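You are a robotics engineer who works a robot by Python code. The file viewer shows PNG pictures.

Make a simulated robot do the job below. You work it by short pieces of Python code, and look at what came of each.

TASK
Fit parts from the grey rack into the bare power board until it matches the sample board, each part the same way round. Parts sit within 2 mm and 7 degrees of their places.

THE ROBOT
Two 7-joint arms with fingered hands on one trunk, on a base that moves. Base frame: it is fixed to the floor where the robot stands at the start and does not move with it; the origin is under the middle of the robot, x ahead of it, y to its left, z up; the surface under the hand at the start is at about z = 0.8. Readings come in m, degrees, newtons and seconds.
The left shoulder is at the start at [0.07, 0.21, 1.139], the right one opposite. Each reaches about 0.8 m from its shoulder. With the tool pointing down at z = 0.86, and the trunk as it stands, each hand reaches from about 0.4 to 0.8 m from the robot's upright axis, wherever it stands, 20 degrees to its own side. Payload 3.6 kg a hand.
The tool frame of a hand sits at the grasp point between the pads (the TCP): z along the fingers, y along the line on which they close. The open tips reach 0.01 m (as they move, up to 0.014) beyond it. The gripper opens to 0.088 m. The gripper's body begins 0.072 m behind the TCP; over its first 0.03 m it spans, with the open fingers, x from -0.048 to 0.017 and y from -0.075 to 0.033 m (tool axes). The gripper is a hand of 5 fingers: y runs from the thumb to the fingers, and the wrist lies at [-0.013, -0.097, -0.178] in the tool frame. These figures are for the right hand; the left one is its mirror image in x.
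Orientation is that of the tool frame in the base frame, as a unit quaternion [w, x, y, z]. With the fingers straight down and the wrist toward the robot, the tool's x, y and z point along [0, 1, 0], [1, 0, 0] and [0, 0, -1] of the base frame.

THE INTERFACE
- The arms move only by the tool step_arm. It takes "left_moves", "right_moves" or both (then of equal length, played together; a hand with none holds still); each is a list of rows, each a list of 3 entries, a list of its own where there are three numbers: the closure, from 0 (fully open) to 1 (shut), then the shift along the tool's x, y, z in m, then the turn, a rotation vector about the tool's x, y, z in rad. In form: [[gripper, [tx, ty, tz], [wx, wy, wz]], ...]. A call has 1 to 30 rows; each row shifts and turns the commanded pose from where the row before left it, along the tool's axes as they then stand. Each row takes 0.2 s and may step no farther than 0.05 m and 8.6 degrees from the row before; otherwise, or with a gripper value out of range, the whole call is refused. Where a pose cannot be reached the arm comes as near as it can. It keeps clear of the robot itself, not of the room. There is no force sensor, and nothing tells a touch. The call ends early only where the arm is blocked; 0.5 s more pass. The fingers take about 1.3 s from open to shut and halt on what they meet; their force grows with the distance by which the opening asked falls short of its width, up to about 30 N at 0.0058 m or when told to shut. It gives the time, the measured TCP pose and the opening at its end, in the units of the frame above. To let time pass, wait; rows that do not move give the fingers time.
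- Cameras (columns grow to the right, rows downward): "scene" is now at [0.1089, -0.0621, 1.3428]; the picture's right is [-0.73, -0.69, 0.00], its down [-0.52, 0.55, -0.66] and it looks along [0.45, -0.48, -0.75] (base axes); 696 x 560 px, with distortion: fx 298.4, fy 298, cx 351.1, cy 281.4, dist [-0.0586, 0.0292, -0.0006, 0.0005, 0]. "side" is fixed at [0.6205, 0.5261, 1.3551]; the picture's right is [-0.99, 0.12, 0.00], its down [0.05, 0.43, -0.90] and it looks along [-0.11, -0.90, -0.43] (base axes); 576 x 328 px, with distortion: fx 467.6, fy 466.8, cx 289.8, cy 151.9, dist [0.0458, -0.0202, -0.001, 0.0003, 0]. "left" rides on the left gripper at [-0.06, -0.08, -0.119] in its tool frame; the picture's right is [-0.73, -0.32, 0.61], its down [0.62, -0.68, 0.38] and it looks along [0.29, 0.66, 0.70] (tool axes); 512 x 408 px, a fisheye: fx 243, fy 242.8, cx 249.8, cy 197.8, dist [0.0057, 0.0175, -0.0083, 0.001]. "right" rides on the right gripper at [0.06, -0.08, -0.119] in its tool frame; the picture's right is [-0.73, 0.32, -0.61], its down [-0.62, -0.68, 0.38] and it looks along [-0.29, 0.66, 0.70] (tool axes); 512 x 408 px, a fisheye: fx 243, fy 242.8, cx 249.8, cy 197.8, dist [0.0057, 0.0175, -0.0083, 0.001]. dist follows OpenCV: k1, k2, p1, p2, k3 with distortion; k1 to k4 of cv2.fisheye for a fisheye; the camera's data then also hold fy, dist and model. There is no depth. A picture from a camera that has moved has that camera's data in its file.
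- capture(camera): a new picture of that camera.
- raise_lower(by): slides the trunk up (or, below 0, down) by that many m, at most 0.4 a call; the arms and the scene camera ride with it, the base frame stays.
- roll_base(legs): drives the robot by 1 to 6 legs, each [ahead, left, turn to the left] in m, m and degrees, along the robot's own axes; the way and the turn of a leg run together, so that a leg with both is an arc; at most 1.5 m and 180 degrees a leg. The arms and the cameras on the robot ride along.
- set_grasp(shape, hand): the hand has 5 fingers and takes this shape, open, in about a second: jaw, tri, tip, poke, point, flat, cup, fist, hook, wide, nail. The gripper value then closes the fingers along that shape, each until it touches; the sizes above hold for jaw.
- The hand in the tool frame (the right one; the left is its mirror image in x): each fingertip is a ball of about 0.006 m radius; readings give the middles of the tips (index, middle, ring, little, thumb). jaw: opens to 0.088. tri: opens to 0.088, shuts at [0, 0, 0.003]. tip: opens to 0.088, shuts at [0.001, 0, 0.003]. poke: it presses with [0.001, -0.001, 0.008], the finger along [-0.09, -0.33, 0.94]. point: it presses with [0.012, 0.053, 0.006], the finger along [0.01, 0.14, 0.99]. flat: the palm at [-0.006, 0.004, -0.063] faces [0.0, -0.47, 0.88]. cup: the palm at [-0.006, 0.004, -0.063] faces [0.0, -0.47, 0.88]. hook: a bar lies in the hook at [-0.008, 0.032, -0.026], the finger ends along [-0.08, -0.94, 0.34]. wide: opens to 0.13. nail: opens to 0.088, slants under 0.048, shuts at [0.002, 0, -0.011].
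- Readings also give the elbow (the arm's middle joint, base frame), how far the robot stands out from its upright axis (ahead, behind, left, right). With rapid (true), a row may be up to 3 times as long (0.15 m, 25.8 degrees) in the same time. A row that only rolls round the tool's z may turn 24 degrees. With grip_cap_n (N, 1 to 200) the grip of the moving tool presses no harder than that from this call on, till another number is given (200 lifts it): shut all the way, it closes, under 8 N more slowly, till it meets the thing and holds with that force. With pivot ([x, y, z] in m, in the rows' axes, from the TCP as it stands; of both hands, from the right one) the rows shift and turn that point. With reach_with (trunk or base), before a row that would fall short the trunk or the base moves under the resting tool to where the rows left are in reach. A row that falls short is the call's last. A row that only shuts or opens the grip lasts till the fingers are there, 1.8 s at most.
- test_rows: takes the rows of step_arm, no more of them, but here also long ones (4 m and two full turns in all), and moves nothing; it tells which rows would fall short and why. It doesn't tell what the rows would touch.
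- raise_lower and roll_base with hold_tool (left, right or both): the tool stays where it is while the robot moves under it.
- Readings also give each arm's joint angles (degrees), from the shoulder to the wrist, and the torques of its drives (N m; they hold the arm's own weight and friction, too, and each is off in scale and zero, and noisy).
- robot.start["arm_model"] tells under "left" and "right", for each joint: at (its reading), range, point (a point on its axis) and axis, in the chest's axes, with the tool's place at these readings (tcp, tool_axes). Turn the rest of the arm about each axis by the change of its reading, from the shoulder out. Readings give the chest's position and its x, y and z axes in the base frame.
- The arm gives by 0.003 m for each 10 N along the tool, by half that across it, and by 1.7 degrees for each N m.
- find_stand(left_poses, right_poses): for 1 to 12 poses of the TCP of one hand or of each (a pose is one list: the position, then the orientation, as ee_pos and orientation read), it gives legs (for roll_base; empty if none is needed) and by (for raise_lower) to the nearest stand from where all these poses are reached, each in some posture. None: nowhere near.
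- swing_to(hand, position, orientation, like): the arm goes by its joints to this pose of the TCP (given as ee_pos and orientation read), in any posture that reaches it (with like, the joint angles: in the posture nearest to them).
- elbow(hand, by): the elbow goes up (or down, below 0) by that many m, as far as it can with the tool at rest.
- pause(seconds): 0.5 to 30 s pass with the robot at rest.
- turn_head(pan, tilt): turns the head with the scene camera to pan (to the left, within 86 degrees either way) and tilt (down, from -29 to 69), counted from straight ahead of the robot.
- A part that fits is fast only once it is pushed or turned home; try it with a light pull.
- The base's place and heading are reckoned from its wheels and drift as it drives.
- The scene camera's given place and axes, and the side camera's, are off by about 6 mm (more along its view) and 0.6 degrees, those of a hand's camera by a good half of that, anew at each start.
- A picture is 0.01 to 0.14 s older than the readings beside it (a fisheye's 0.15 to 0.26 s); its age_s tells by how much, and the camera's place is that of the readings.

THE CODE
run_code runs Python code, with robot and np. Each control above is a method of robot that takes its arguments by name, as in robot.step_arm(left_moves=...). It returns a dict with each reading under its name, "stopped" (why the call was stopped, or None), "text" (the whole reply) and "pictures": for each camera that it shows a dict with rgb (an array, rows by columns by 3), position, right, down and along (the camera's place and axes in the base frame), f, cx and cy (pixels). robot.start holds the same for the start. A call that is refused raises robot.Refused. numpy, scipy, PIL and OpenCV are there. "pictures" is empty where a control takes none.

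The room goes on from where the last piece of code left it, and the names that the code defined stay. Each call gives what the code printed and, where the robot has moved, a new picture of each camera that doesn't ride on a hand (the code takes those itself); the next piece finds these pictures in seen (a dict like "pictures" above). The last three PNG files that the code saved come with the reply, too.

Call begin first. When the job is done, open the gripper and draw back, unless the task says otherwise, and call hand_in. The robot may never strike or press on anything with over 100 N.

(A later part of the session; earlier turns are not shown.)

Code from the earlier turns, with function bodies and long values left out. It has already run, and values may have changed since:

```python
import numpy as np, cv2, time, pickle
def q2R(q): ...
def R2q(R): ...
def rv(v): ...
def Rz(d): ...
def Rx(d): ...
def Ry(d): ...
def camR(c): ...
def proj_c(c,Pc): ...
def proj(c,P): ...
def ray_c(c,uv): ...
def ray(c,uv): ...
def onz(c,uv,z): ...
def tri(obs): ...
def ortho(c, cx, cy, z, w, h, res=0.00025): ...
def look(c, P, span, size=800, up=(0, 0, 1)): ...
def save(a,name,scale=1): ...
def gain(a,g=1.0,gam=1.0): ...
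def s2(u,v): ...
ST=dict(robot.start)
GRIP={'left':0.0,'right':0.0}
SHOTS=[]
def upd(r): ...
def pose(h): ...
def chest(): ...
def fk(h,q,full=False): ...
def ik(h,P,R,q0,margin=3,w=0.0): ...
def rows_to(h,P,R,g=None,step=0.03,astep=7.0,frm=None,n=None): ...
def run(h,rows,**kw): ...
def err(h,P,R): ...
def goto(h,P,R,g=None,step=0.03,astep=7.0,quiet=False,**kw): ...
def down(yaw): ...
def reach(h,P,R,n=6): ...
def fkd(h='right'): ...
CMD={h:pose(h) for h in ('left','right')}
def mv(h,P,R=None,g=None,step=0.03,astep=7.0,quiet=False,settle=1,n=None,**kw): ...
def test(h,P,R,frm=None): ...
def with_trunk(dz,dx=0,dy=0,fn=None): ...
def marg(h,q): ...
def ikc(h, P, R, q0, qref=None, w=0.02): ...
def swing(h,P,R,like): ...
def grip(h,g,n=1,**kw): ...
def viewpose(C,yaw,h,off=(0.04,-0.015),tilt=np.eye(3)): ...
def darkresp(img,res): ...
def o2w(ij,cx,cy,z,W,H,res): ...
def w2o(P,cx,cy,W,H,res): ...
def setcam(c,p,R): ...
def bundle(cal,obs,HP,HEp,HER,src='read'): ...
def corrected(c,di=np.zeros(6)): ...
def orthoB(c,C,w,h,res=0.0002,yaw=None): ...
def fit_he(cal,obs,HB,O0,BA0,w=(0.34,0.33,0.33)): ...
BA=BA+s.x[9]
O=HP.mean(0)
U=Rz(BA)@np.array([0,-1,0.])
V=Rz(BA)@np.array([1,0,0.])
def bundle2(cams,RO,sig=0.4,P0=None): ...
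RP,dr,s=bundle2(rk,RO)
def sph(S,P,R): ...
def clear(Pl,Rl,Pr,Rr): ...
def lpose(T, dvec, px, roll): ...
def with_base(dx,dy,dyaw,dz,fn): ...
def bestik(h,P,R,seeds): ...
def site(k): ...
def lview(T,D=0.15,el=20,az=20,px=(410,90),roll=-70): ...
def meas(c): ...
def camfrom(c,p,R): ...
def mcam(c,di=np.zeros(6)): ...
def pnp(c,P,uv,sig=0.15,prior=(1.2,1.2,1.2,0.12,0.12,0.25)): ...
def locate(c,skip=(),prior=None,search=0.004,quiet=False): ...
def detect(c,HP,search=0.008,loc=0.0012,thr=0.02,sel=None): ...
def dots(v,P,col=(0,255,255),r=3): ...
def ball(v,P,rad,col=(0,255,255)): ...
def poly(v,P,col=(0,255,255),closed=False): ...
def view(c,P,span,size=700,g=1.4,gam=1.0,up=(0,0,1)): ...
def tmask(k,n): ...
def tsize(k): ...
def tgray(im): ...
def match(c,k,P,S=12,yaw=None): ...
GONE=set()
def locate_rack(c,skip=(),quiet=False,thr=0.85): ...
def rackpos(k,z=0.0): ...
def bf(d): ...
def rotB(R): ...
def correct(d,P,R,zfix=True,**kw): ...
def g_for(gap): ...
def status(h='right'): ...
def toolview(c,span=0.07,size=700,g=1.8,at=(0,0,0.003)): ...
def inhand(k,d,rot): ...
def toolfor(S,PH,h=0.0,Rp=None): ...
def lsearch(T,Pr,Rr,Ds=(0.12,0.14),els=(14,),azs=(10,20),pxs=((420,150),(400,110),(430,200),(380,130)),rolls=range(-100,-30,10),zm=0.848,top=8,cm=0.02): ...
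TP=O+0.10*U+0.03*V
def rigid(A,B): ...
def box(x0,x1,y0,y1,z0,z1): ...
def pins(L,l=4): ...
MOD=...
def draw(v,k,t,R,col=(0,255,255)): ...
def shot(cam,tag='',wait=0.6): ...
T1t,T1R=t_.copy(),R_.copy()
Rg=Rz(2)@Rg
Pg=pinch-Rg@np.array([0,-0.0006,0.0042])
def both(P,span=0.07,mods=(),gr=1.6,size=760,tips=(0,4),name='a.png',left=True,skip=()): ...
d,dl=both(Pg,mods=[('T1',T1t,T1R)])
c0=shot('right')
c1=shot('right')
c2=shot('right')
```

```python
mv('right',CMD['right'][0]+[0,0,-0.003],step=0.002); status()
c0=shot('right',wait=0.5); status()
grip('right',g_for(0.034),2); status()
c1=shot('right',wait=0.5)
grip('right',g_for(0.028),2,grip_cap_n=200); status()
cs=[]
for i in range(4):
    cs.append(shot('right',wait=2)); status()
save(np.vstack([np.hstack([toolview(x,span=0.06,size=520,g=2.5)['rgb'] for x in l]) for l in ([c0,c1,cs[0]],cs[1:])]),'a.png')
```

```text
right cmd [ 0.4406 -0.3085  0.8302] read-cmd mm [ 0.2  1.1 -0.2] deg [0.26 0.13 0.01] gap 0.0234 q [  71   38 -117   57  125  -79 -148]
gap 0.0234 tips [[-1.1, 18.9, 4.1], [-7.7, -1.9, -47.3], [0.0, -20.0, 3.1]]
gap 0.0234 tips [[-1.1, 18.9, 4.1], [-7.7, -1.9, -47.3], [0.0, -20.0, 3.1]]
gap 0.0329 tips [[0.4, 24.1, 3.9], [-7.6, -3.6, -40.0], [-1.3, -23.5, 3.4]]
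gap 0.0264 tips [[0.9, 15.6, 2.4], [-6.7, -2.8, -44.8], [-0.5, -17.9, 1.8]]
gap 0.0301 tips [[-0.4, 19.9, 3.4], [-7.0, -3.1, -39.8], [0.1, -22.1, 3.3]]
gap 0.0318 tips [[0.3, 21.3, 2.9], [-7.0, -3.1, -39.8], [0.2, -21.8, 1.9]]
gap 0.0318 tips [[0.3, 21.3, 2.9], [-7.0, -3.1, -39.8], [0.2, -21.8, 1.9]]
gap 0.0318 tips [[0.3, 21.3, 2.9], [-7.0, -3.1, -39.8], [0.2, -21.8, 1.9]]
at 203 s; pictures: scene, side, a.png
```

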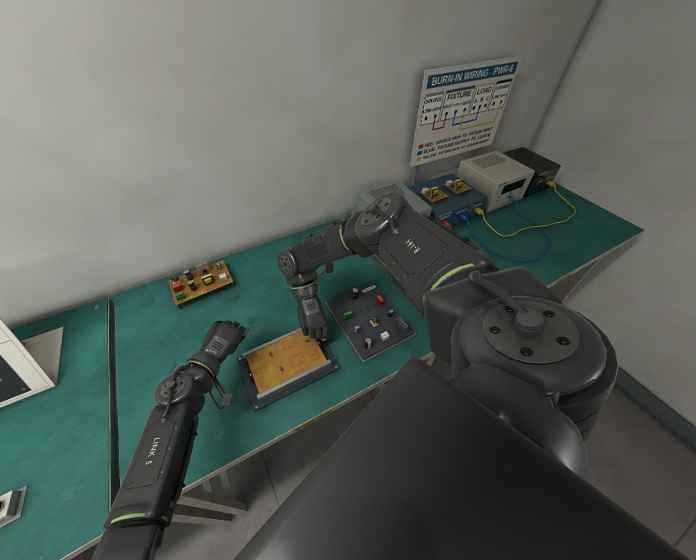

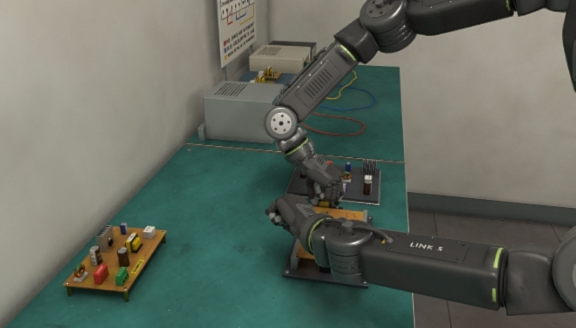

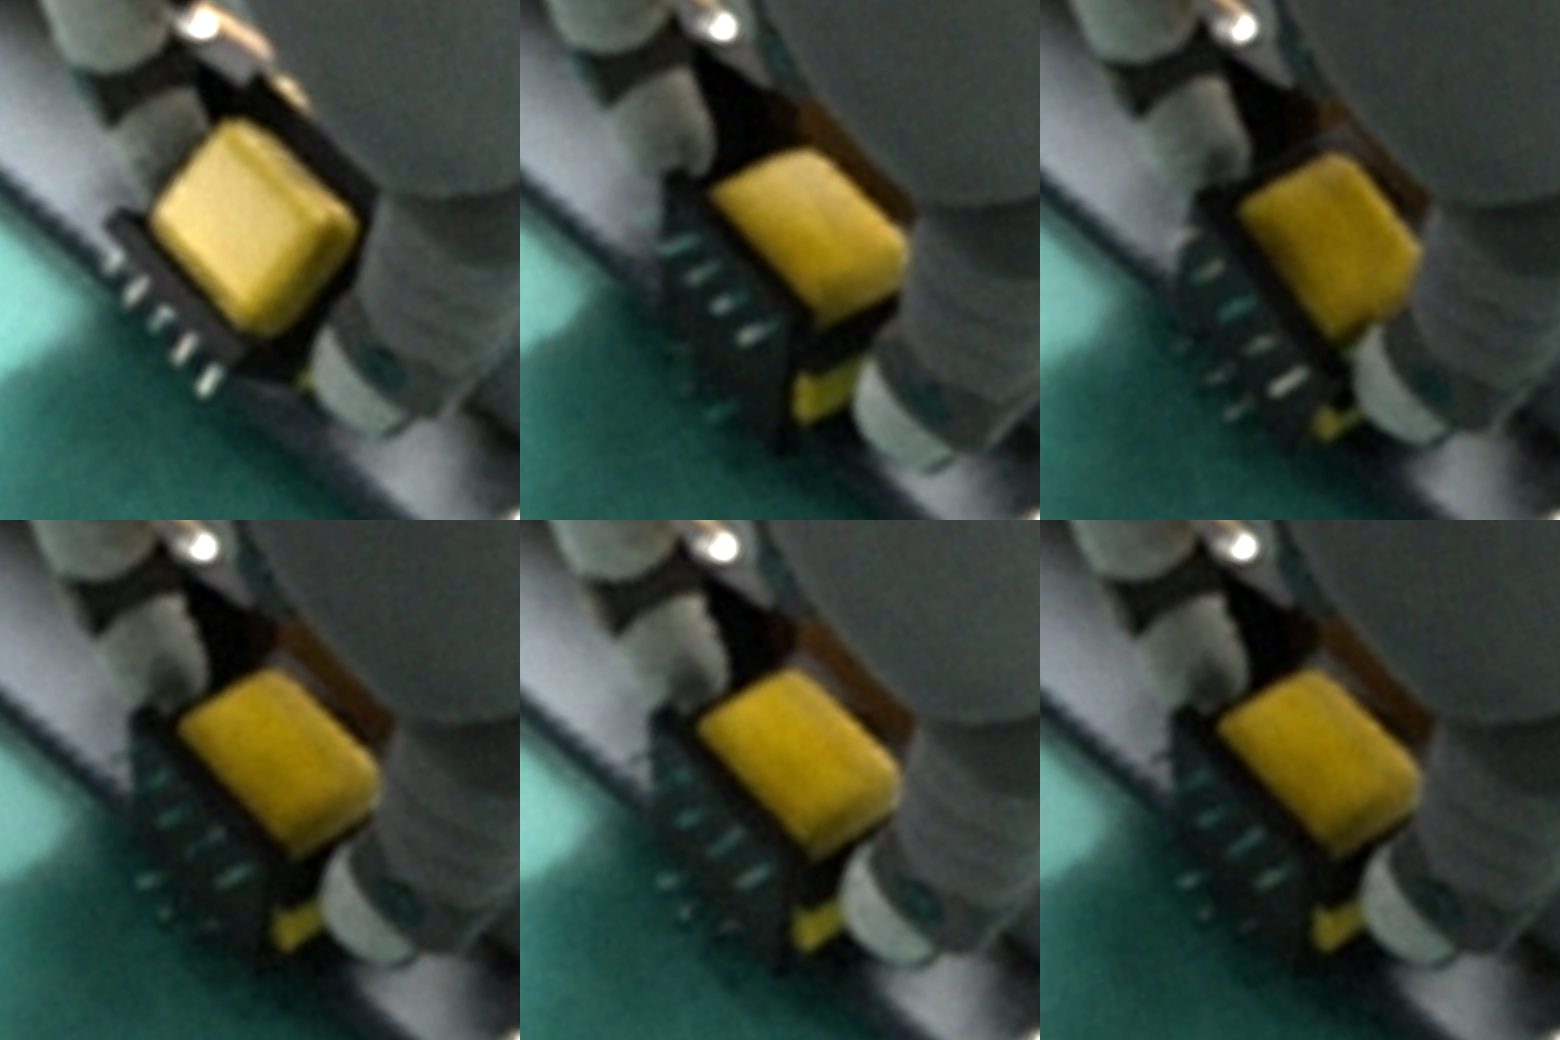

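```python
grip('right',g_for(0.042),2); status()
mv('right',CMD['right'][0]+[0,0,0.04],step=0.01)
tv=[]
for yaw,h,off in [(110,0.87,(0.03,0.0)),(72,0.865,(0.03,-0.0)),(30,0.865,(0.035,-0.01))]:
    P,R=viewpose(TP,yaw,h,off)
    t=test('right',P,R)
    if not t.startswith('every row'): print('skip',yaw,t[:200]); continue
    mv('right',P,R); tv.append(locate(shot('right','drop')))
TP2=O+0.10*U+0.03*V+[0,0,-0.012]
VV=[view(d,TP2,0.06,700,1.9) for d in tv]
save(np.vstack([np.hstack([VV[0]['rgb'],VV[1]['rgb']]),np.hstack([VV[2]['rgb'],gain(orthoB(tv[1],TP2,0.07,0.07,0.0001),1.9)])]),'a.png')
```

```text
gap 0.0427 tips [[-0.3, 26.5, 4.1], [-7.0, -3.1, -39.8], [0.8, -28.2, 2.2]]
right cmd [ 0.4406 -0.3085  0.8702] read-cmd mm [ 0.3  1.1 -0.9] deg [0.26 0.13 0.01] gap 0.0426 q [  78   43 -119   66  125  -80 -143]
right cmd [ 0.472  -0.2939  0.87  ] read-cmd mm [-0.7  0.3 -1.1] deg [ 0.45  0.08 -0.3 ] gap 0.0429 q [  76   49 -115   66  139  -63 -116]
right n 17 med res 0.1 di [ 0.9  -1.15 -0.55  0.07  0.03  0.04]
right cmd [ 0.4723 -0.3134  0.865 ] read-cmd mm [ 0.9  0.1 -0.1] deg [0.04 0.23 0.28] gap 0.0429 q [  74   61 -114   80  139  -37  -88]
right n 28 med res 0.16 di [ 0.15 -1.89  0.03  0.11  0.03  0.09]
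right cmd [ 0.47   -0.3294  0.865 ] read-cmd mm [ 0.4 -1.4 -0.3] deg [ 0.2  -0.11 -0.  ] gap 0.0429 q [ 40  70 -74  97  69 -24  -1]
right n 32 med res 0.1 di [-0.03 -1.12 -0.38  0.15  0.03  0.07]
at 214 s; pictures: scene, side, a.png
```

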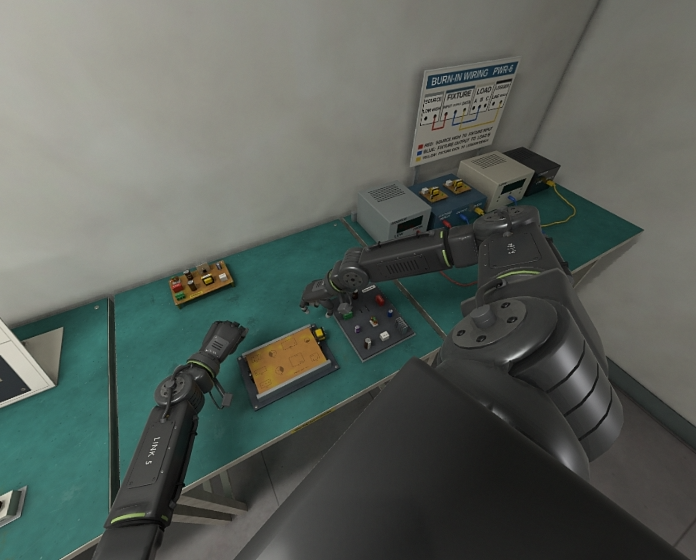

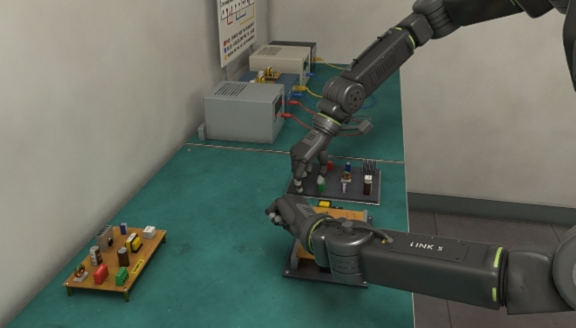

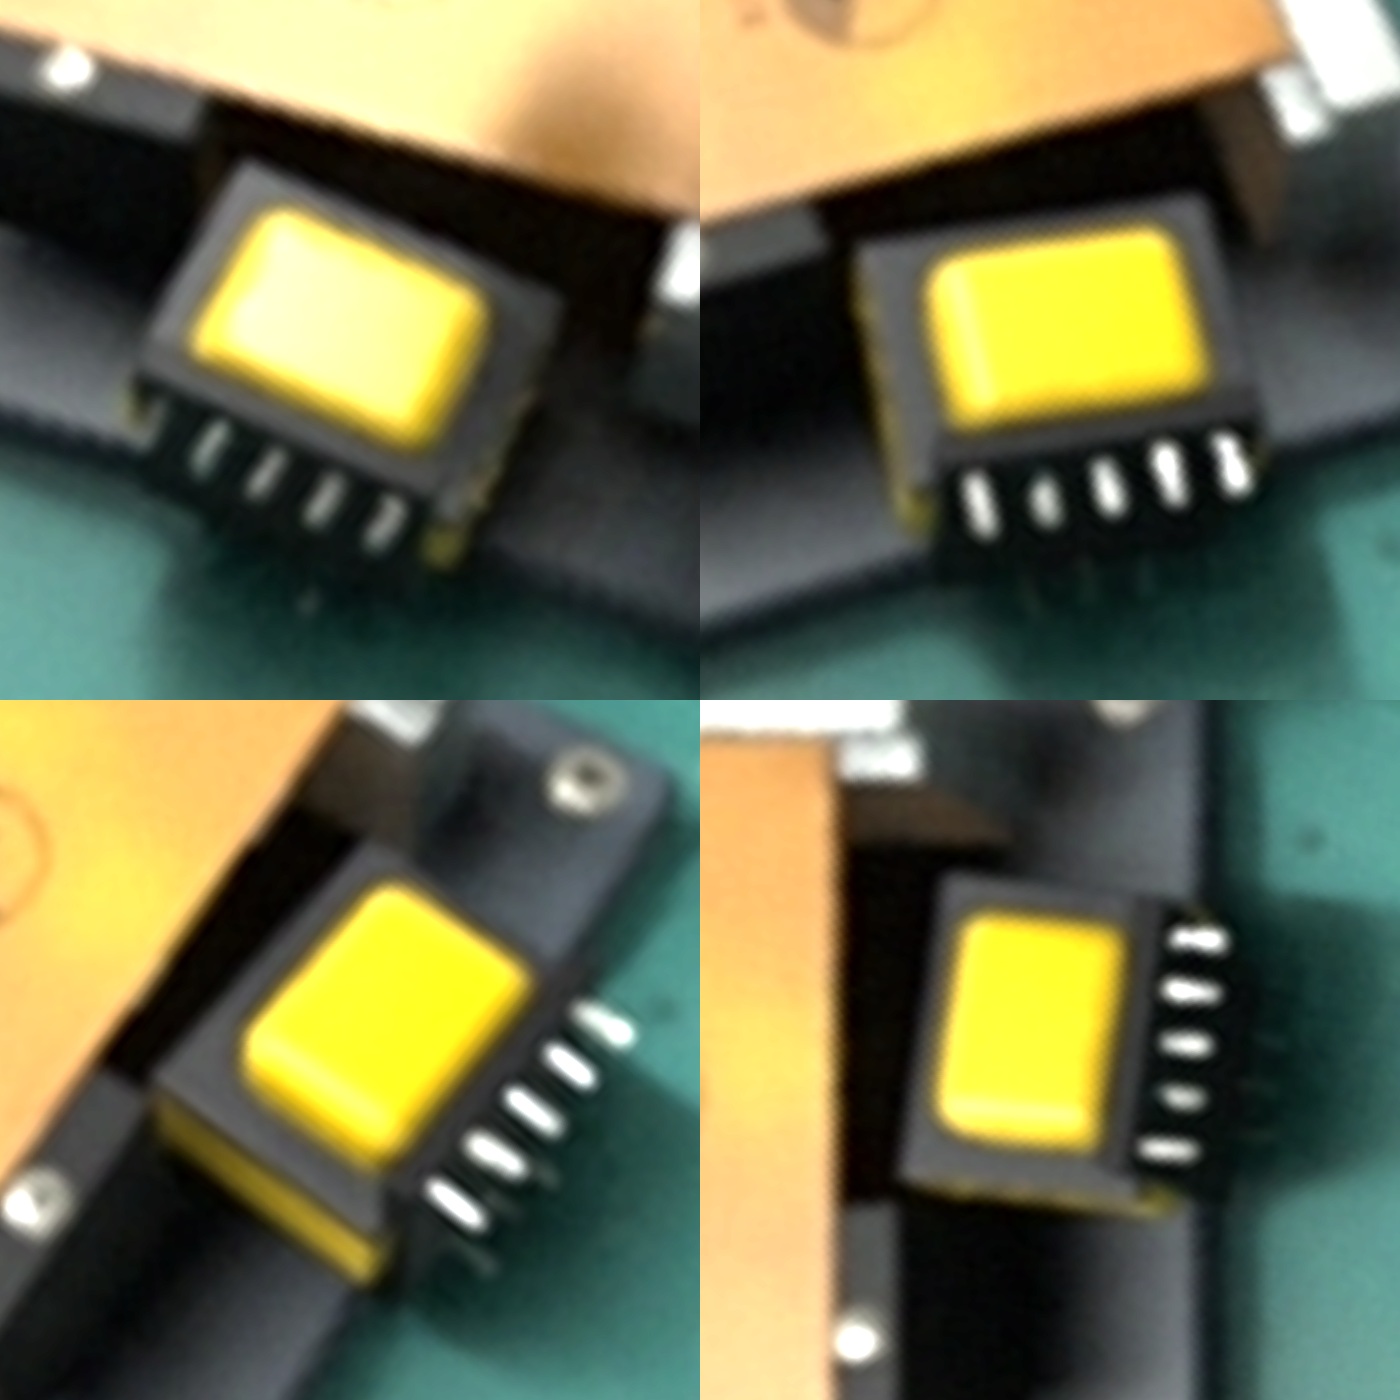

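```python
TV_T1=list(tv); VV_T1=VV
mv('right',CMD['right'][0]+[0,0,0.025])
upd(robot.set_grasp(shape='tri',hand='right')); GRIP['right']=0
def approach(k,Pg,Rg,gap,hov=0.028,hi=0.06):
    mv('right',Pg+[0,0,hi],Rg,g=g_for(gap)); grip('right',g_for(gap),1)
    mv('right',Pg+[0,0,hov],Rg,quiet=True)
    d=locate_rack(shot('right',k)); correct(d,Pg+[0,0,0.006],Rg,step=0.008)
    d=locate_rack(shot('right',k),quiet=True); correct(d,Pg,Rg,step=0.004)
    d=locate_rack(shot('right',k)); print('left over',bf(d['P']-Pg),rotB(d['R']@Rg.T))
    return d
k='C1'; Rg=down(BA+90); Pg=rackpos(k,0.0135+0.004)
d=approach(k,Pg,Rg,0.022); status()
save(toolview(d,0.07,700,2)['rgb'],'a.png')
```

```text
right cmd [ 0.47   -0.3294  0.89  ] read-cmd mm [ 0.4 -1.2  0.8] deg [ 0.2  -0.11 -0.  ] gap 0.0429 q [ 41  73 -72 100  70 -27   0]
right cmd [ 0.3977 -0.5015  0.8878] read-cmd mm [ 1.1  0.3 -0.4] deg [ 0.26  0.19 -0.19] gap 0.0236 q [  33   74  -60   63  131  -66 -106]
rack ['B', 'P', 'C4', 'J1', 'K1', 'Q1'] [0.08 0.14 0.26 0.57 0.06 0.23] di [ 0.39 -0.53 -0.32  0.    0.03 -0.14]
  correct by [ -0.35  -1.91 -21.63] [ 0.19 -0.04  0.25]
  correct by [ 0.11  1.   -5.66] [-0.03  0.08 -0.28]
rack ['B', 'P', 'C4', 'J1', 'K1', 'Q1'] [0.07 0.08 0.15 0.58 0.06 0.15] di [ 0.39 -1.13  0.09  0.    0.03 -0.09]
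left over [ 1.4  -0.67  1.02] [ 0.02 -0.07 -0.2 ]
gap 0.0237 tips [[8.3, 18.6, 3.3], [-8.3, 17.2, 3.4], [-0.4, -18.8, 1.2]]
at 223 s; pictures: scene, side, a.png
```

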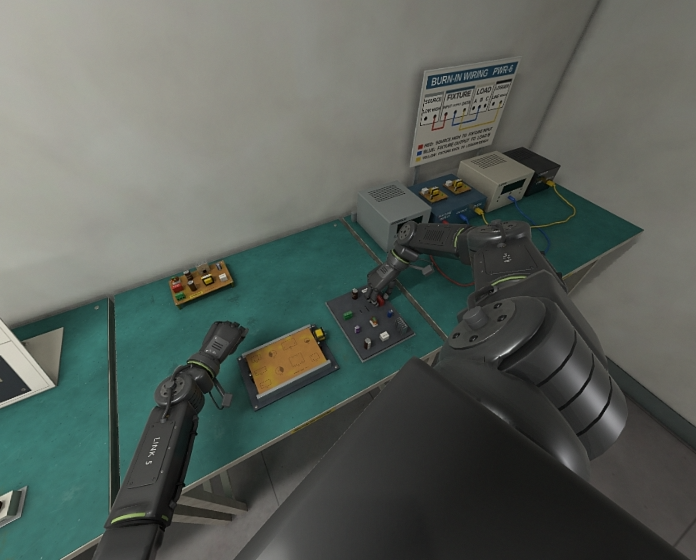

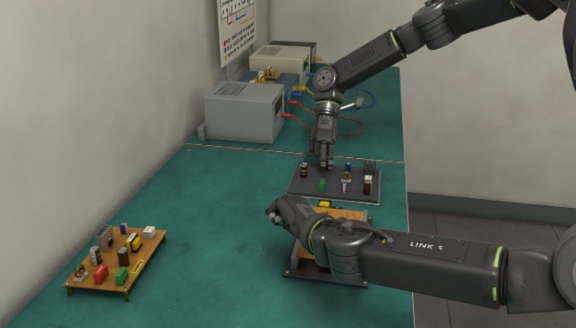

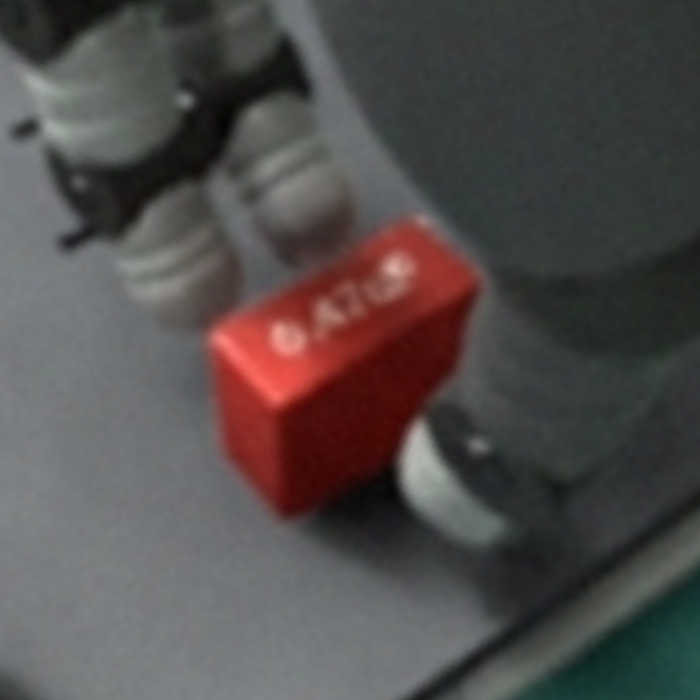

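```python
correct(d,Pg,Rg); d=locate_rack(shot('right',k)); print('left over',bf(d['P']-Pg))
def track(c,k,P0):
    # shift of the part's top in the tool frame (mm, at its known height)
    dd=camfrom(c,Pg,Rg); u,s=match(dd,k,P0,16)
    return None if u is None else (bf(onz(dd,u,P0[2])-P0)[:2],round(s,2))
def log(n,dt=1.0,ims=None):
    for i in range(n):
        c=shot('right',wait=dt); print(round(ST['time'],1),ST['right_finger_gap'],(np.array(ST['right_fingertips'])[[0,1,4]]*1000).round(1).tolist(),track(c,k,RP[k]))
    if ims is not None: ims.append(toolview(c,0.06,500,2)['rgb'])
ims=[]
log(1,ims=ims)
grip('right',1.0,1,grip_cap_n=5); status()
log(8,ims=ims)
mv('right',CMD['right'][0]+[0,0,0.002],quiet=True); print('lifted')
log(10,ims=ims)
save(np.hstack(ims),'a.png')
```

```text
correct by [-1.4   0.67 -1.02] [-0.02  0.07  0.2 ]
rack ['B', 'P', 'C4', 'J1', 'K1', 'Q1'] [0.06 0.07 0.16 0.71 0.09 0.16] di [ 0.03 -1.    0.49  0.    0.03 -0.13]
left over [-0.21  0.89  0.68]
225.2 0.0237 [[8.3, 18.6, 3.3], [-8.3, 17.2, 3.4], [-0.4, -18.8, 1.2]] (array([ 0.68, -0.97]), 0.51)
gap 0.0065 tips [[7.4, 8.2, 4.7], [-7.3, 9.4, 3.3], [0.0, -11.7, 2.9]]
227.5 0.0055 [[8.7, 8.3, 3.8], [-7.3, 9.4, 3.3], [0.0, -11.7, 2.9]] None
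228.5 0.005 [[8.7, 8.3, 3.8], [-7.3, 9.4, 3.3], [0.0, -11.7, 2.9]] None
229.5 0.005 [[8.7, 8.3, 3.8], [-7.3, 9.4, 3.3], [0.0, -11.7, 2.9]] None
230.5 0.0041 [[8.7, 8.3, 3.8], [-7.3, 9.4, 3.3], [0.0, -11.7, 2.9]] None
231.5 0.0041 [[8.7, 8.3, 3.8], [-7.3, 9.4, 3.3], [0.0, -11.7, 2.9]] None
232.5 0.0041 [[8.7, 8.3, 3.8], [-7.3, 9.4, 3.3], [0.0, -11.7, 2.9]] None
233.5 0.0041 [[8.7, 8.3, 3.8], [-7.3, 9.4, 3.3], [0.0, -11.7, 2.9]] None
234.5 0.0041 [[8.7, 8.3, 3.8], [-7.3, 9.4, 3.3], [0.0, -11.7, 2.9]] None
lifted
236.6 0.0039 [[8.7, 8.3, 3.8], [-6.6, 10.7, 4.4], [0.0, -11.7, 2.9]] None
237.6 0.0039 [[8.7, 8.3, 3.8], [-6.6, 10.7, 4.4], [0.0, -11.7, 2.9]] None
238.6 0.0053 [[8.7, 8.3, 3.8], [-7.7, 9.9, 3.0], [0.0, -11.7, 2.9]] None
239.6 0.0053 [[8.7, 8.3, 3.8], [-7.7, 9.9, 3.0], [0.0, -11.7, 2.9]] None
240.6 0.0053 [[8.7, 8.3, 3.8], [-7.7, 9.9, 3.0], [0.0, -11.7, 2.9]] None
241.6 0.0058 [[8.7, 8.3, 3.8], [-7.7, 9.9, 3.0], [0.0, -11.7, 2.9]] None
242.6 0.0058 [[8.7, 8.3, 3.8], [-7.7, 9.9, 3.0], [0.0, -11.7, 2.9]] None
243.6 0.0058 [[8.7, 8.3, 3.8], [-7.7, 9.9, 3.0], [0.0, -11.7, 2.9]] None
244.6 0.0065 [[6.6, 7.5, 3.6], [-7.7, 9.9, 3.0], [-1.4, -12.1, 3.8]] (array([ 1.49, -0.54]), 0.38)
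245.6 0.0065 [[6.6, 7.5, 3.6], [-7.7, 9.9, 3.0], [-1.4, -12.1, 3.8]] (array([ 1.48, -0.54]), 0.38)
at 246 s; pictures: scene, side, a.png
```

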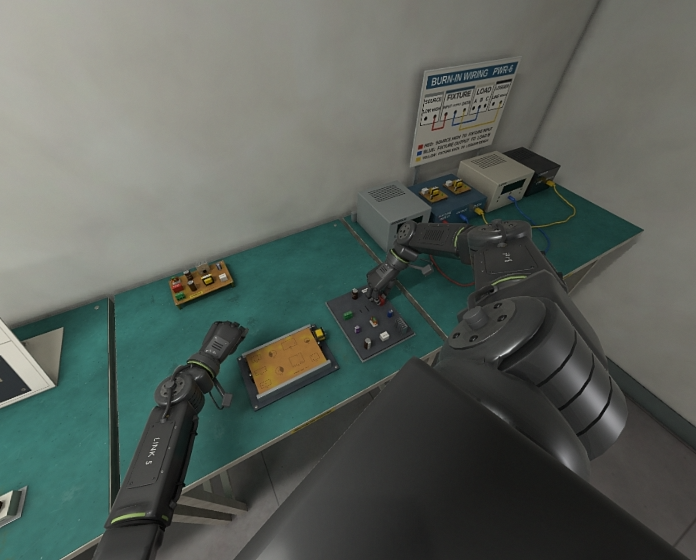

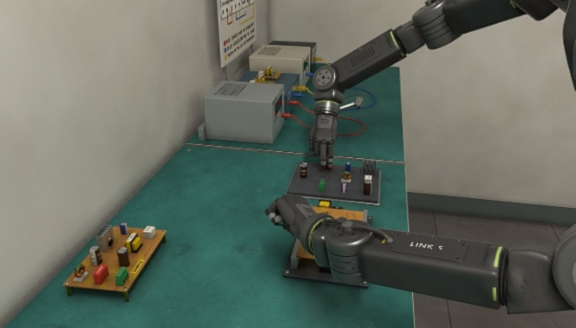

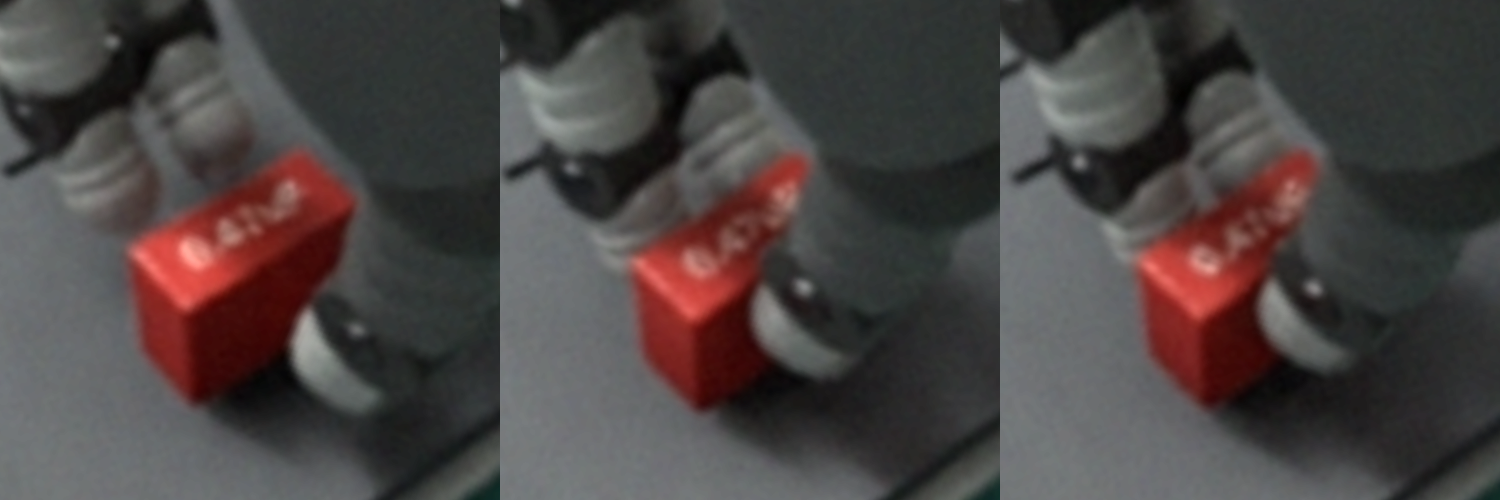

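```python
def gray(c): return c['rgb'].astype(np.float32)
def redmask(c):
    v=toolview(c,0.05,400,1.0)['rgb'].astype(np.float32); return np.clip((v[...,0]-1.6*v[...,1])/20,0,1)
def track(c,k,P0):
    m=redmask(c)[170:360,60:190]; r0=REF[170:360,60:190]
    try:
        _,W=cv2.findTransformECC(r0,m,np.eye(2,3,dtype=np.float32),cv2.MOTION_TRANSLATION,(3,60,1e-5),None,3); return (W[:,2]*0.125).round(2)
    except Exception as e: return None
REF=redmask(SHOTS[-1]); ims=[]
print('cap 2'); grip('right',1.0,1,grip_cap_n=2); log(6,ims=ims)
mv('right',CMD['right'][0]+[0,0,-0.0025],quiet=True)
grip('right',g_for(0.020),2); status()
print('fixed 11 mm'); grip('right',g_for(0.011),2,grip_cap_n=200); log(6,ims=ims)
mv('right',CMD['right'][0]+[0,0,0.0025],quiet=True); print('lifted'); log(6,ims=ims)
save(np.hstack(ims),'a.png')
```

```text
cap 2
247.4 0.0071 [[8.0, 7.8, 4.0], [-7.9, 10.7, 2.7], [0.0, -12.4, 3.0]] [-0.05  0.24]
248.4 0.0071 [[8.0, 7.8, 4.0], [-7.9, 10.7, 2.7], [0.0, -12.4, 3.0]] [-0.05  0.25]
249.4 0.006 [[9.0, 8.2, 3.6], [-8.0, 9.7, 2.6], [-1.2, -11.4, 2.6]] [-0.28  0.39]
250.4 0.006 [[9.0, 8.2, 3.6], [-8.0, 9.7, 2.6], [-1.2, -11.4, 2.6]] [-0.26  0.38]
251.4 0.0049 [[8.2, 7.7, 5.2], [-8.0, 9.7, 2.6], [0.2, -11.3, 2.6]] [-0.21  0.63]
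252.4 0.0068 [[8.2, 7.7, 5.2], [-8.0, 9.7, 2.6], [-0.3, -12.4, 1.8]] [-0.19  0.43]
gap 0.0226 tips [[6.7, 17.2, 3.1], [-8.2, 16.8, 2.8], [-0.4, -17.7, 1.5]]
fixed 11 mm
257.3 0.0088 [[7.1, 11.2, 3.9], [-6.8, 10.7, 4.7], [0.4, -11.9, 3.7]] [-1.02 -1.72]
258.3 0.0089 [[7.1, 11.2, 3.9], [-6.8, 10.7, 4.7], [0.4, -11.9, 3.7]] [-0.84 -1.41]
259.3 0.0089 [[7.1, 11.2, 3.9], [-6.8, 10.7, 4.7], [0.4, -11.9, 3.7]] [-0.84 -1.44]
260.3 0.0089 [[7.1, 11.2, 3.9], [-6.8, 10.7, 4.7], [0.4, -11.9, 3.7]] [-0.85 -1.45]
261.3 0.0089 [[7.1, 11.2, 3.9], [-6.8, 10.7, 4.7], [0.4, -11.9, 3.7]] [-0.83 -1.45]
262.3 0.0089 [[7.1, 11.2, 3.9], [-6.8, 10.7, 4.7], [0.4, -11.9, 3.7]] [-0.85 -1.45]
lifted
264.0 0.0089 [[7.1, 11.2, 3.9], [-6.8, 10.7, 4.7], [0.4, -11.9, 3.7]] [-0.75 -1.05]
265.0 0.0089 [[7.1, 11.2, 3.9], [-6.8, 10.7, 4.7], [0.4, -11.9, 3.7]] [-0.76 -1.07]
266.0 0.0089 [[7.1, 11.2, 3.9], [-6.8, 10.7, 4.7], [0.4, -11.9, 3.7]] [-0.76 -1.06]
267.0 0.0089 [[7.1, 11.2, 3.9], [-6.8, 10.7, 4.7], [0.4, -11.9, 3.7]] [-0.74 -1.07]
268.0 0.0089 [[7.1, 11.2, 3.9], [-6.8, 10.7, 4.7], [0.4, -11.9, 3.7]] [-0.75 -1.05]
269.0 0.0089 [[7.1, 11.2, 3.9], [-6.8, 10.7, 4.7], [0.4, -11.9, 3.7]] [-0.77 -1.08]
at 269 s; pictures: scene, side, a.png
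```

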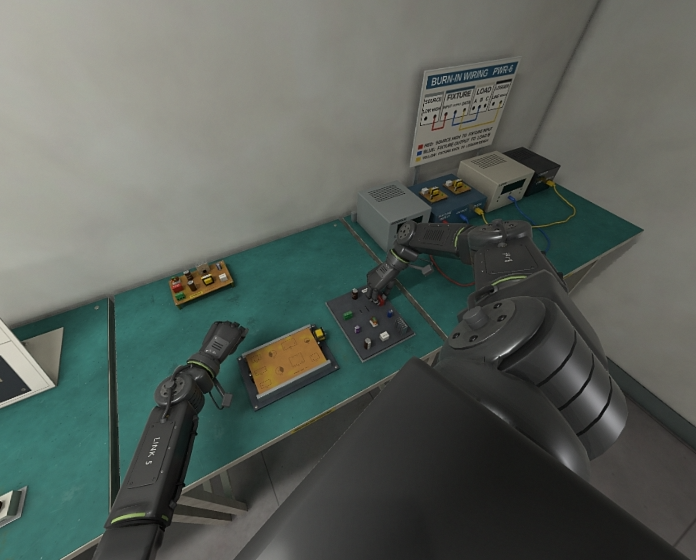

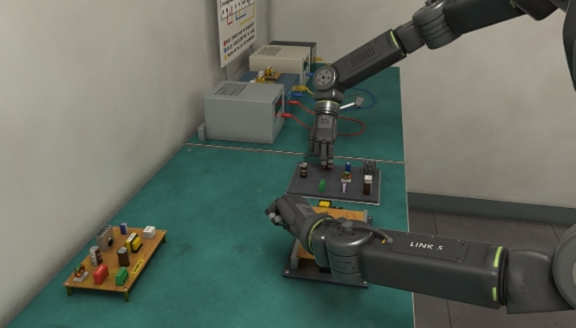

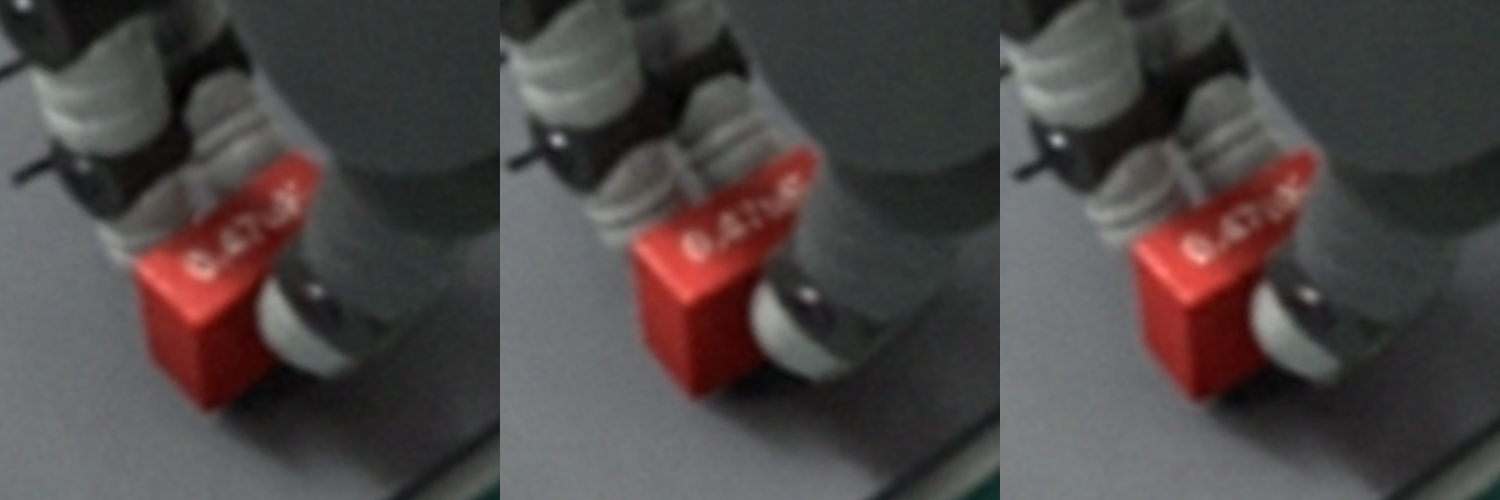

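```python
def gn(mm): return 1-mm/88.
ims=[]
mv('right',CMD['right'][0]+[0,0,-0.0025],quiet=True)
grip('right',gn(20),2); status()
print('fixed 9 mm'); grip('right',gn(9),2); status(); log(4,ims=ims)
mv('right',CMD['right'][0]+[0,0,0.0025],quiet=True); print('lifted'); log(8,ims=ims)
mv('right',CMD['right'][0]+[0,0,-0.003],quiet=True)
grip('right',gn(22),2); log(1,ims=ims)
save(np.hstack(ims),'a.png')
```

```text
gap 0.0186 tips [[6.1, 15.6, 4.4], [-7.0, 15.6, 4.1], [-0.6, -17.3, 3.6]]
fixed 9 mm
gap 0.0102 tips [[7.4, 9.9, 3.0], [-8.1, 9.5, 3.3], [0.5, -8.8, 0.7]]
273.1 0.0115 [[7.4, 9.9, 3.0], [-8.1, 9.5, 3.3], [0.5, -8.8, 0.7]] [-1.07 -2.65]
274.1 0.0107 [[7.4, 9.9, 3.0], [-8.1, 9.5, 3.3], [-0.5, -9.6, 1.6]] [-0.94 -2.21]
275.1 0.0108 [[7.0, 10.0, 3.0], [-8.1, 9.5, 3.3], [-0.5, -9.6, 1.6]] [-0.88 -1.84]
276.1 0.0106 [[7.2, 9.5, 3.9], [-8.1, 9.5, 3.3], [-0.3, -10.5, 2.2]] [-0.79 -1.86]
lifted
278.1 0.0103 [[6.8, 9.2, 2.9], [-6.7, 10.6, 2.2], [0.4, -11.4, 2.0]] [-0.7  -1.32]
279.1 0.0093 [[6.8, 9.2, 2.9], [-6.7, 10.6, 2.2], [-0.2, -11.0, 3.8]] [-0.71 -1.24]
280.1 0.0108 [[7.1, 10.6, 3.2], [-6.7, 10.6, 2.2], [-0.1, -10.0, 1.3]] [-0.77 -1.59]
281.1 0.0089 [[7.9, 9.9, 4.4], [-6.9, 11.2, 3.8], [-0.2, -12.6, 2.7]] [-0.8  -1.18]
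282.1 0.0093 [[7.9, 9.9, 4.4], [-7.0, 11.1, 3.1], [1.4, -12.3, 2.3]] [-0.74 -1.07]
283.1 0.0072 [[6.9, 10.4, 3.6], [-6.8, 10.9, 4.3], [1.4, -10.6, 3.0]] [-0.78 -0.98]
284.1 0.0099 [[6.6, 10.4, 3.0], [-6.9, 11.3, 3.2], [0.3, -10.3, 2.1]] [-1.09 -1.63]
285.1 0.0107 [[7.6, 11.3, 4.0], [-6.9, 11.3, 3.2], [1.1, -10.8, 2.0]] [-0.84 -1.13]
288.6 0.0211 [[7.6, 17.3, 4.4], [-6.8, 17.3, 4.4], [0.2, -17.6, 2.0]] [-0.9  -1.63]
at 289 s; pictures: scene, side, a.png
```

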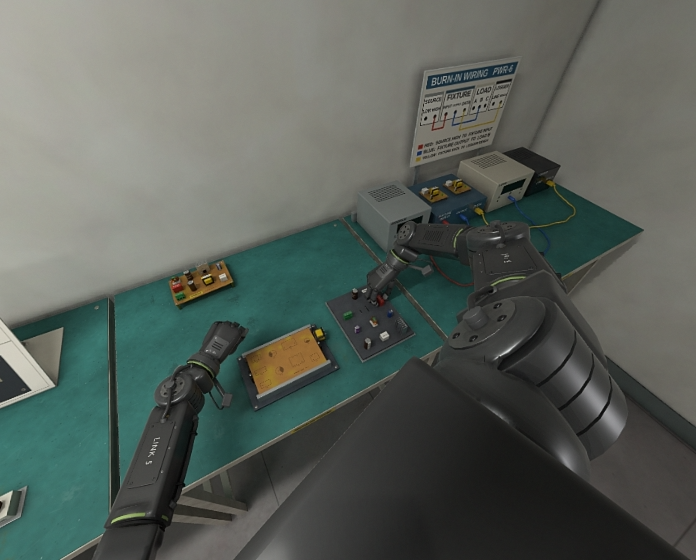

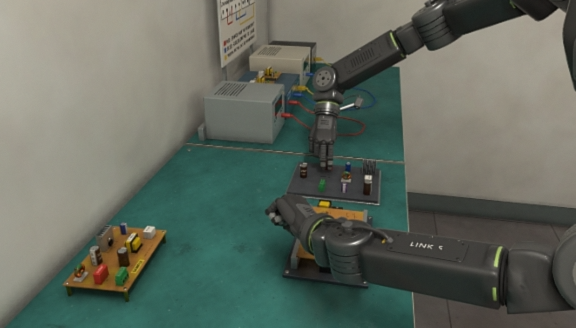

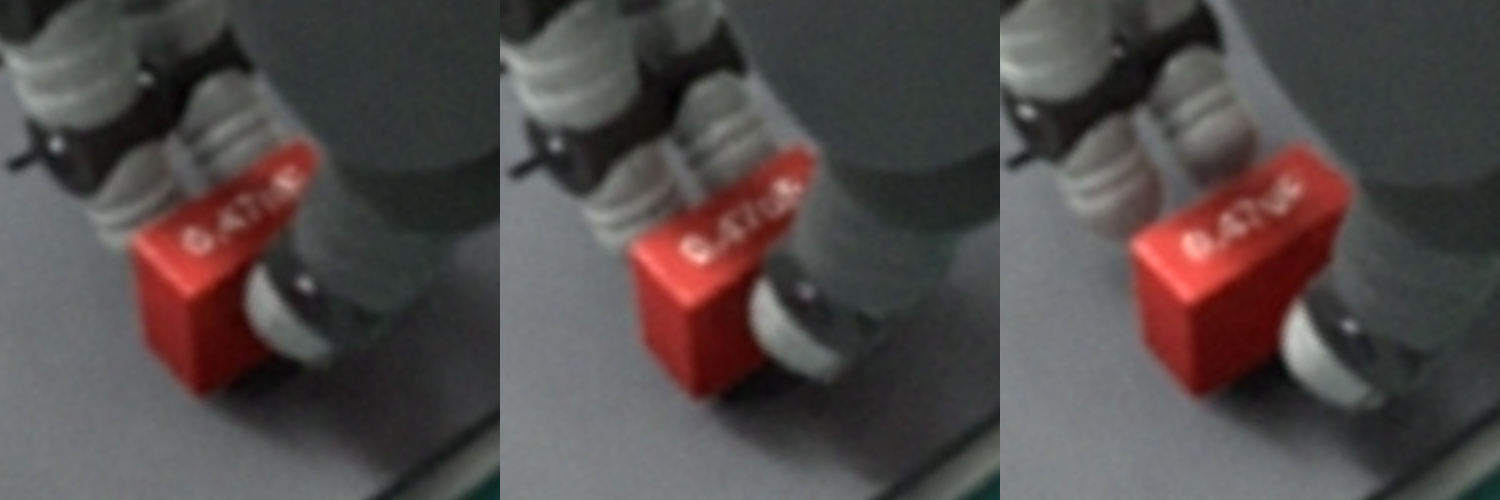

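```python
d=locate_rack(shot('right',k)); print(bf(d['P']-Pg))
correct(d,Pg,Rg); d=locate_rack(shot('right',k)); print(bf(d['P']-Pg))
ims=[]; log(1,ims=ims)
grip('right',gn(11),2); status(); log(4,ims=ims)
d2=locate_rack(shot('right',k)); print(bf(d2['P']-Pg))
mv('right',CMD['right'][0]+[0,0,0.0025],quiet=True); print('lifted'); log(4,ims=ims)
save(np.hstack(ims),'a.png')
```

```text
rack ['B', 'P', 'C4', 'J1', 'K1', 'Q1'] [0.07 0.08 0.26 0.65 0.06 0.16] di [ 0.15 -1.59  0.37  0.    0.04 -0.14]
[0.27 0.02 0.04]
  correct by [-0.27 -0.02 -0.04] [0.   0.02 0.2 ]
rack ['B', 'P', 'C4', 'J1', 'K1', 'Q1'] [0.07 0.05 0.23 0.74 0.09 0.18] di [-0.3  -0.75  0.21 -0.01  0.04 -0.03]
[-0.85  0.18 -0.17]
291.5 0.0211 [[7.6, 17.3, 4.4], [-6.8, 17.3, 4.4], [0.2, -17.6, 2.0]] [-0.38 -0.93]
gap 0.011 tips [[7.1, 10.1, 2.5], [-6.7, 9.6, 2.4], [0.0, -11.2, 2.0]]
293.8 0.0081 [[6.9, 10.6, 3.7], [-6.7, 11.0, 3.5], [0.1, -12.8, 3.4]] [-0.24 -1.08]
294.8 0.0094 [[7.0, 10.1, 2.9], [-6.7, 11.0, 3.5], [0.1, -12.8, 3.4]] [-0.23 -1.15]
295.8 0.0094 [[7.0, 10.1, 2.9], [-6.7, 11.0, 3.5], [0.1, -12.8, 3.4]] [-0.26 -1.12]
296.8 0.0094 [[7.0, 10.1, 2.9], [-6.7, 11.0, 3.5], [0.1, -12.8, 3.4]] [-0.27 -1.14]
rack ['B', 'P', 'C4', 'J1', 'K1', 'Q1'] [0.09 0.03 0.23 0.74 0.09 0.19] di [-0.34 -0.81  0.21 -0.01  0.04 -0.03]
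[-0.78  0.16 -0.11]
lifted
298.9 0.0094 [[7.0, 10.1, 2.9], [-6.7, 11.0, 3.5], [0.1, -12.8, 3.4]] [-0.42 -1.04]
299.9 0.0094 [[7.0, 10.1, 2.9], [-6.7, 11.0, 3.5], [0.1, -12.8, 3.4]] [-0.4  -1.02]
300.9 0.0094 [[7.0, 10.1, 2.9], [-6.7, 11.0, 3.5], [0.1, -12.8, 3.4]] [-0.42 -1.03]
301.9 0.0094 [[7.0, 10.1, 2.9], [-6.7, 11.0, 3.5], [0.1, -12.8, 3.4]] [-0.42 -1.02]
at 302 s; pictures: scene, side, a.png
```

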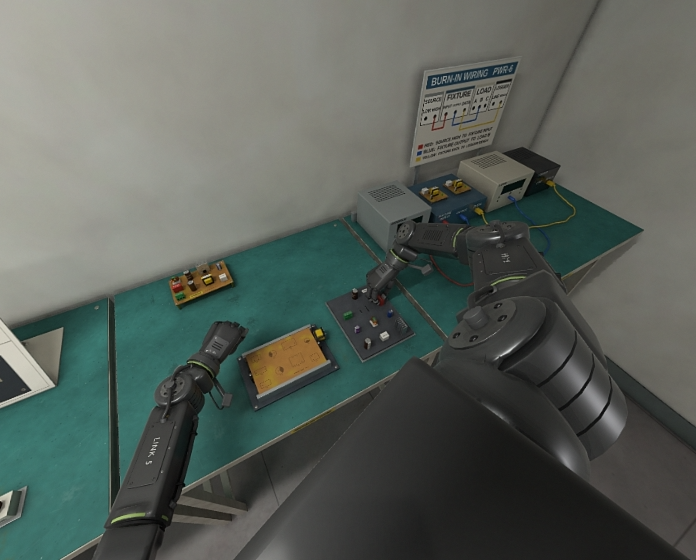

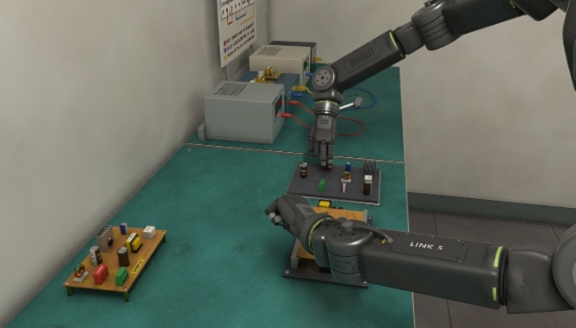

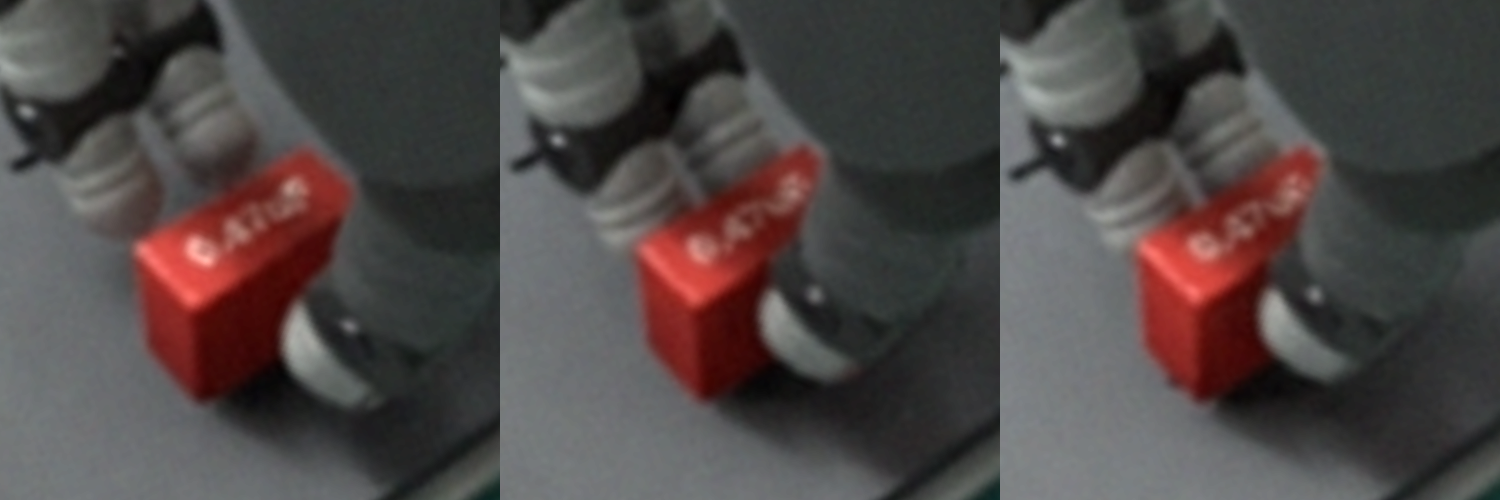

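```python
PH=inhand('C1',d2,90); S=site('C1'); GONE.add('C1')
MOD['C1']=box(-13,13,-6,6,0,20.5)+pins([(-11.25,0),(11.25,0)])
Pt,Rt=toolfor(S,PH,0.012)
res=lsearch(S+[0,0,0.008],Pt,Rt,Ds=(0.11,0.13),els=(12,),azs=(15,30),zm=0.835,cm=0.02)
for o in res[:8]: print(o)
mv('right',CMD['right'][0]+[0,0,0.008],step=0.002,quiet=True); log(1)
mv('right',CMD['right'][0]+[0,0,0.032],step=0.006,quiet=True); log(2)
```

```text
(0.11, 12, 30, (400, 110), -80, np.float64(0.022), np.float64(0.838), array([ 35.,   3., -60.,  46., -10.,  23.,  26.]), 26)
(0.11, 12, 30, (420, 150), -90, np.float64(0.023), np.float64(0.837), array([ 40.,   1., -72.,  35.,  12.,  36.,  24.]), 24)
(0.13, 12, 30, (400, 110), -80, np.float64(0.03), np.float64(0.842), array([ 32.,   7., -57.,  52., -17.,  22.,  32.]), 29)
(0.13, 12, 30, (420, 150), -90, np.float64(0.03), np.float64(0.842), array([ 36.,   6., -66.,  43.,   4.,  33.,  27.]), 28)
304.2 0.0094 [[7.0, 10.1, 2.9], [-6.7, 11.0, 3.5], [0.1, -12.8, 3.4]] [-0.45 -0.94]
307.1 0.0094 [[7.0, 10.1, 2.9], [-6.7, 11.0, 3.5], [0.1, -12.8, 3.4]] [-0.61 -0.99]
308.1 0.0094 [[7.0, 10.1, 2.9], [-6.7, 11.0, 3.5], [0.1, -12.8, 3.4]] [-0.59 -1.03]
at 308 s; pictures: scene, side
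```

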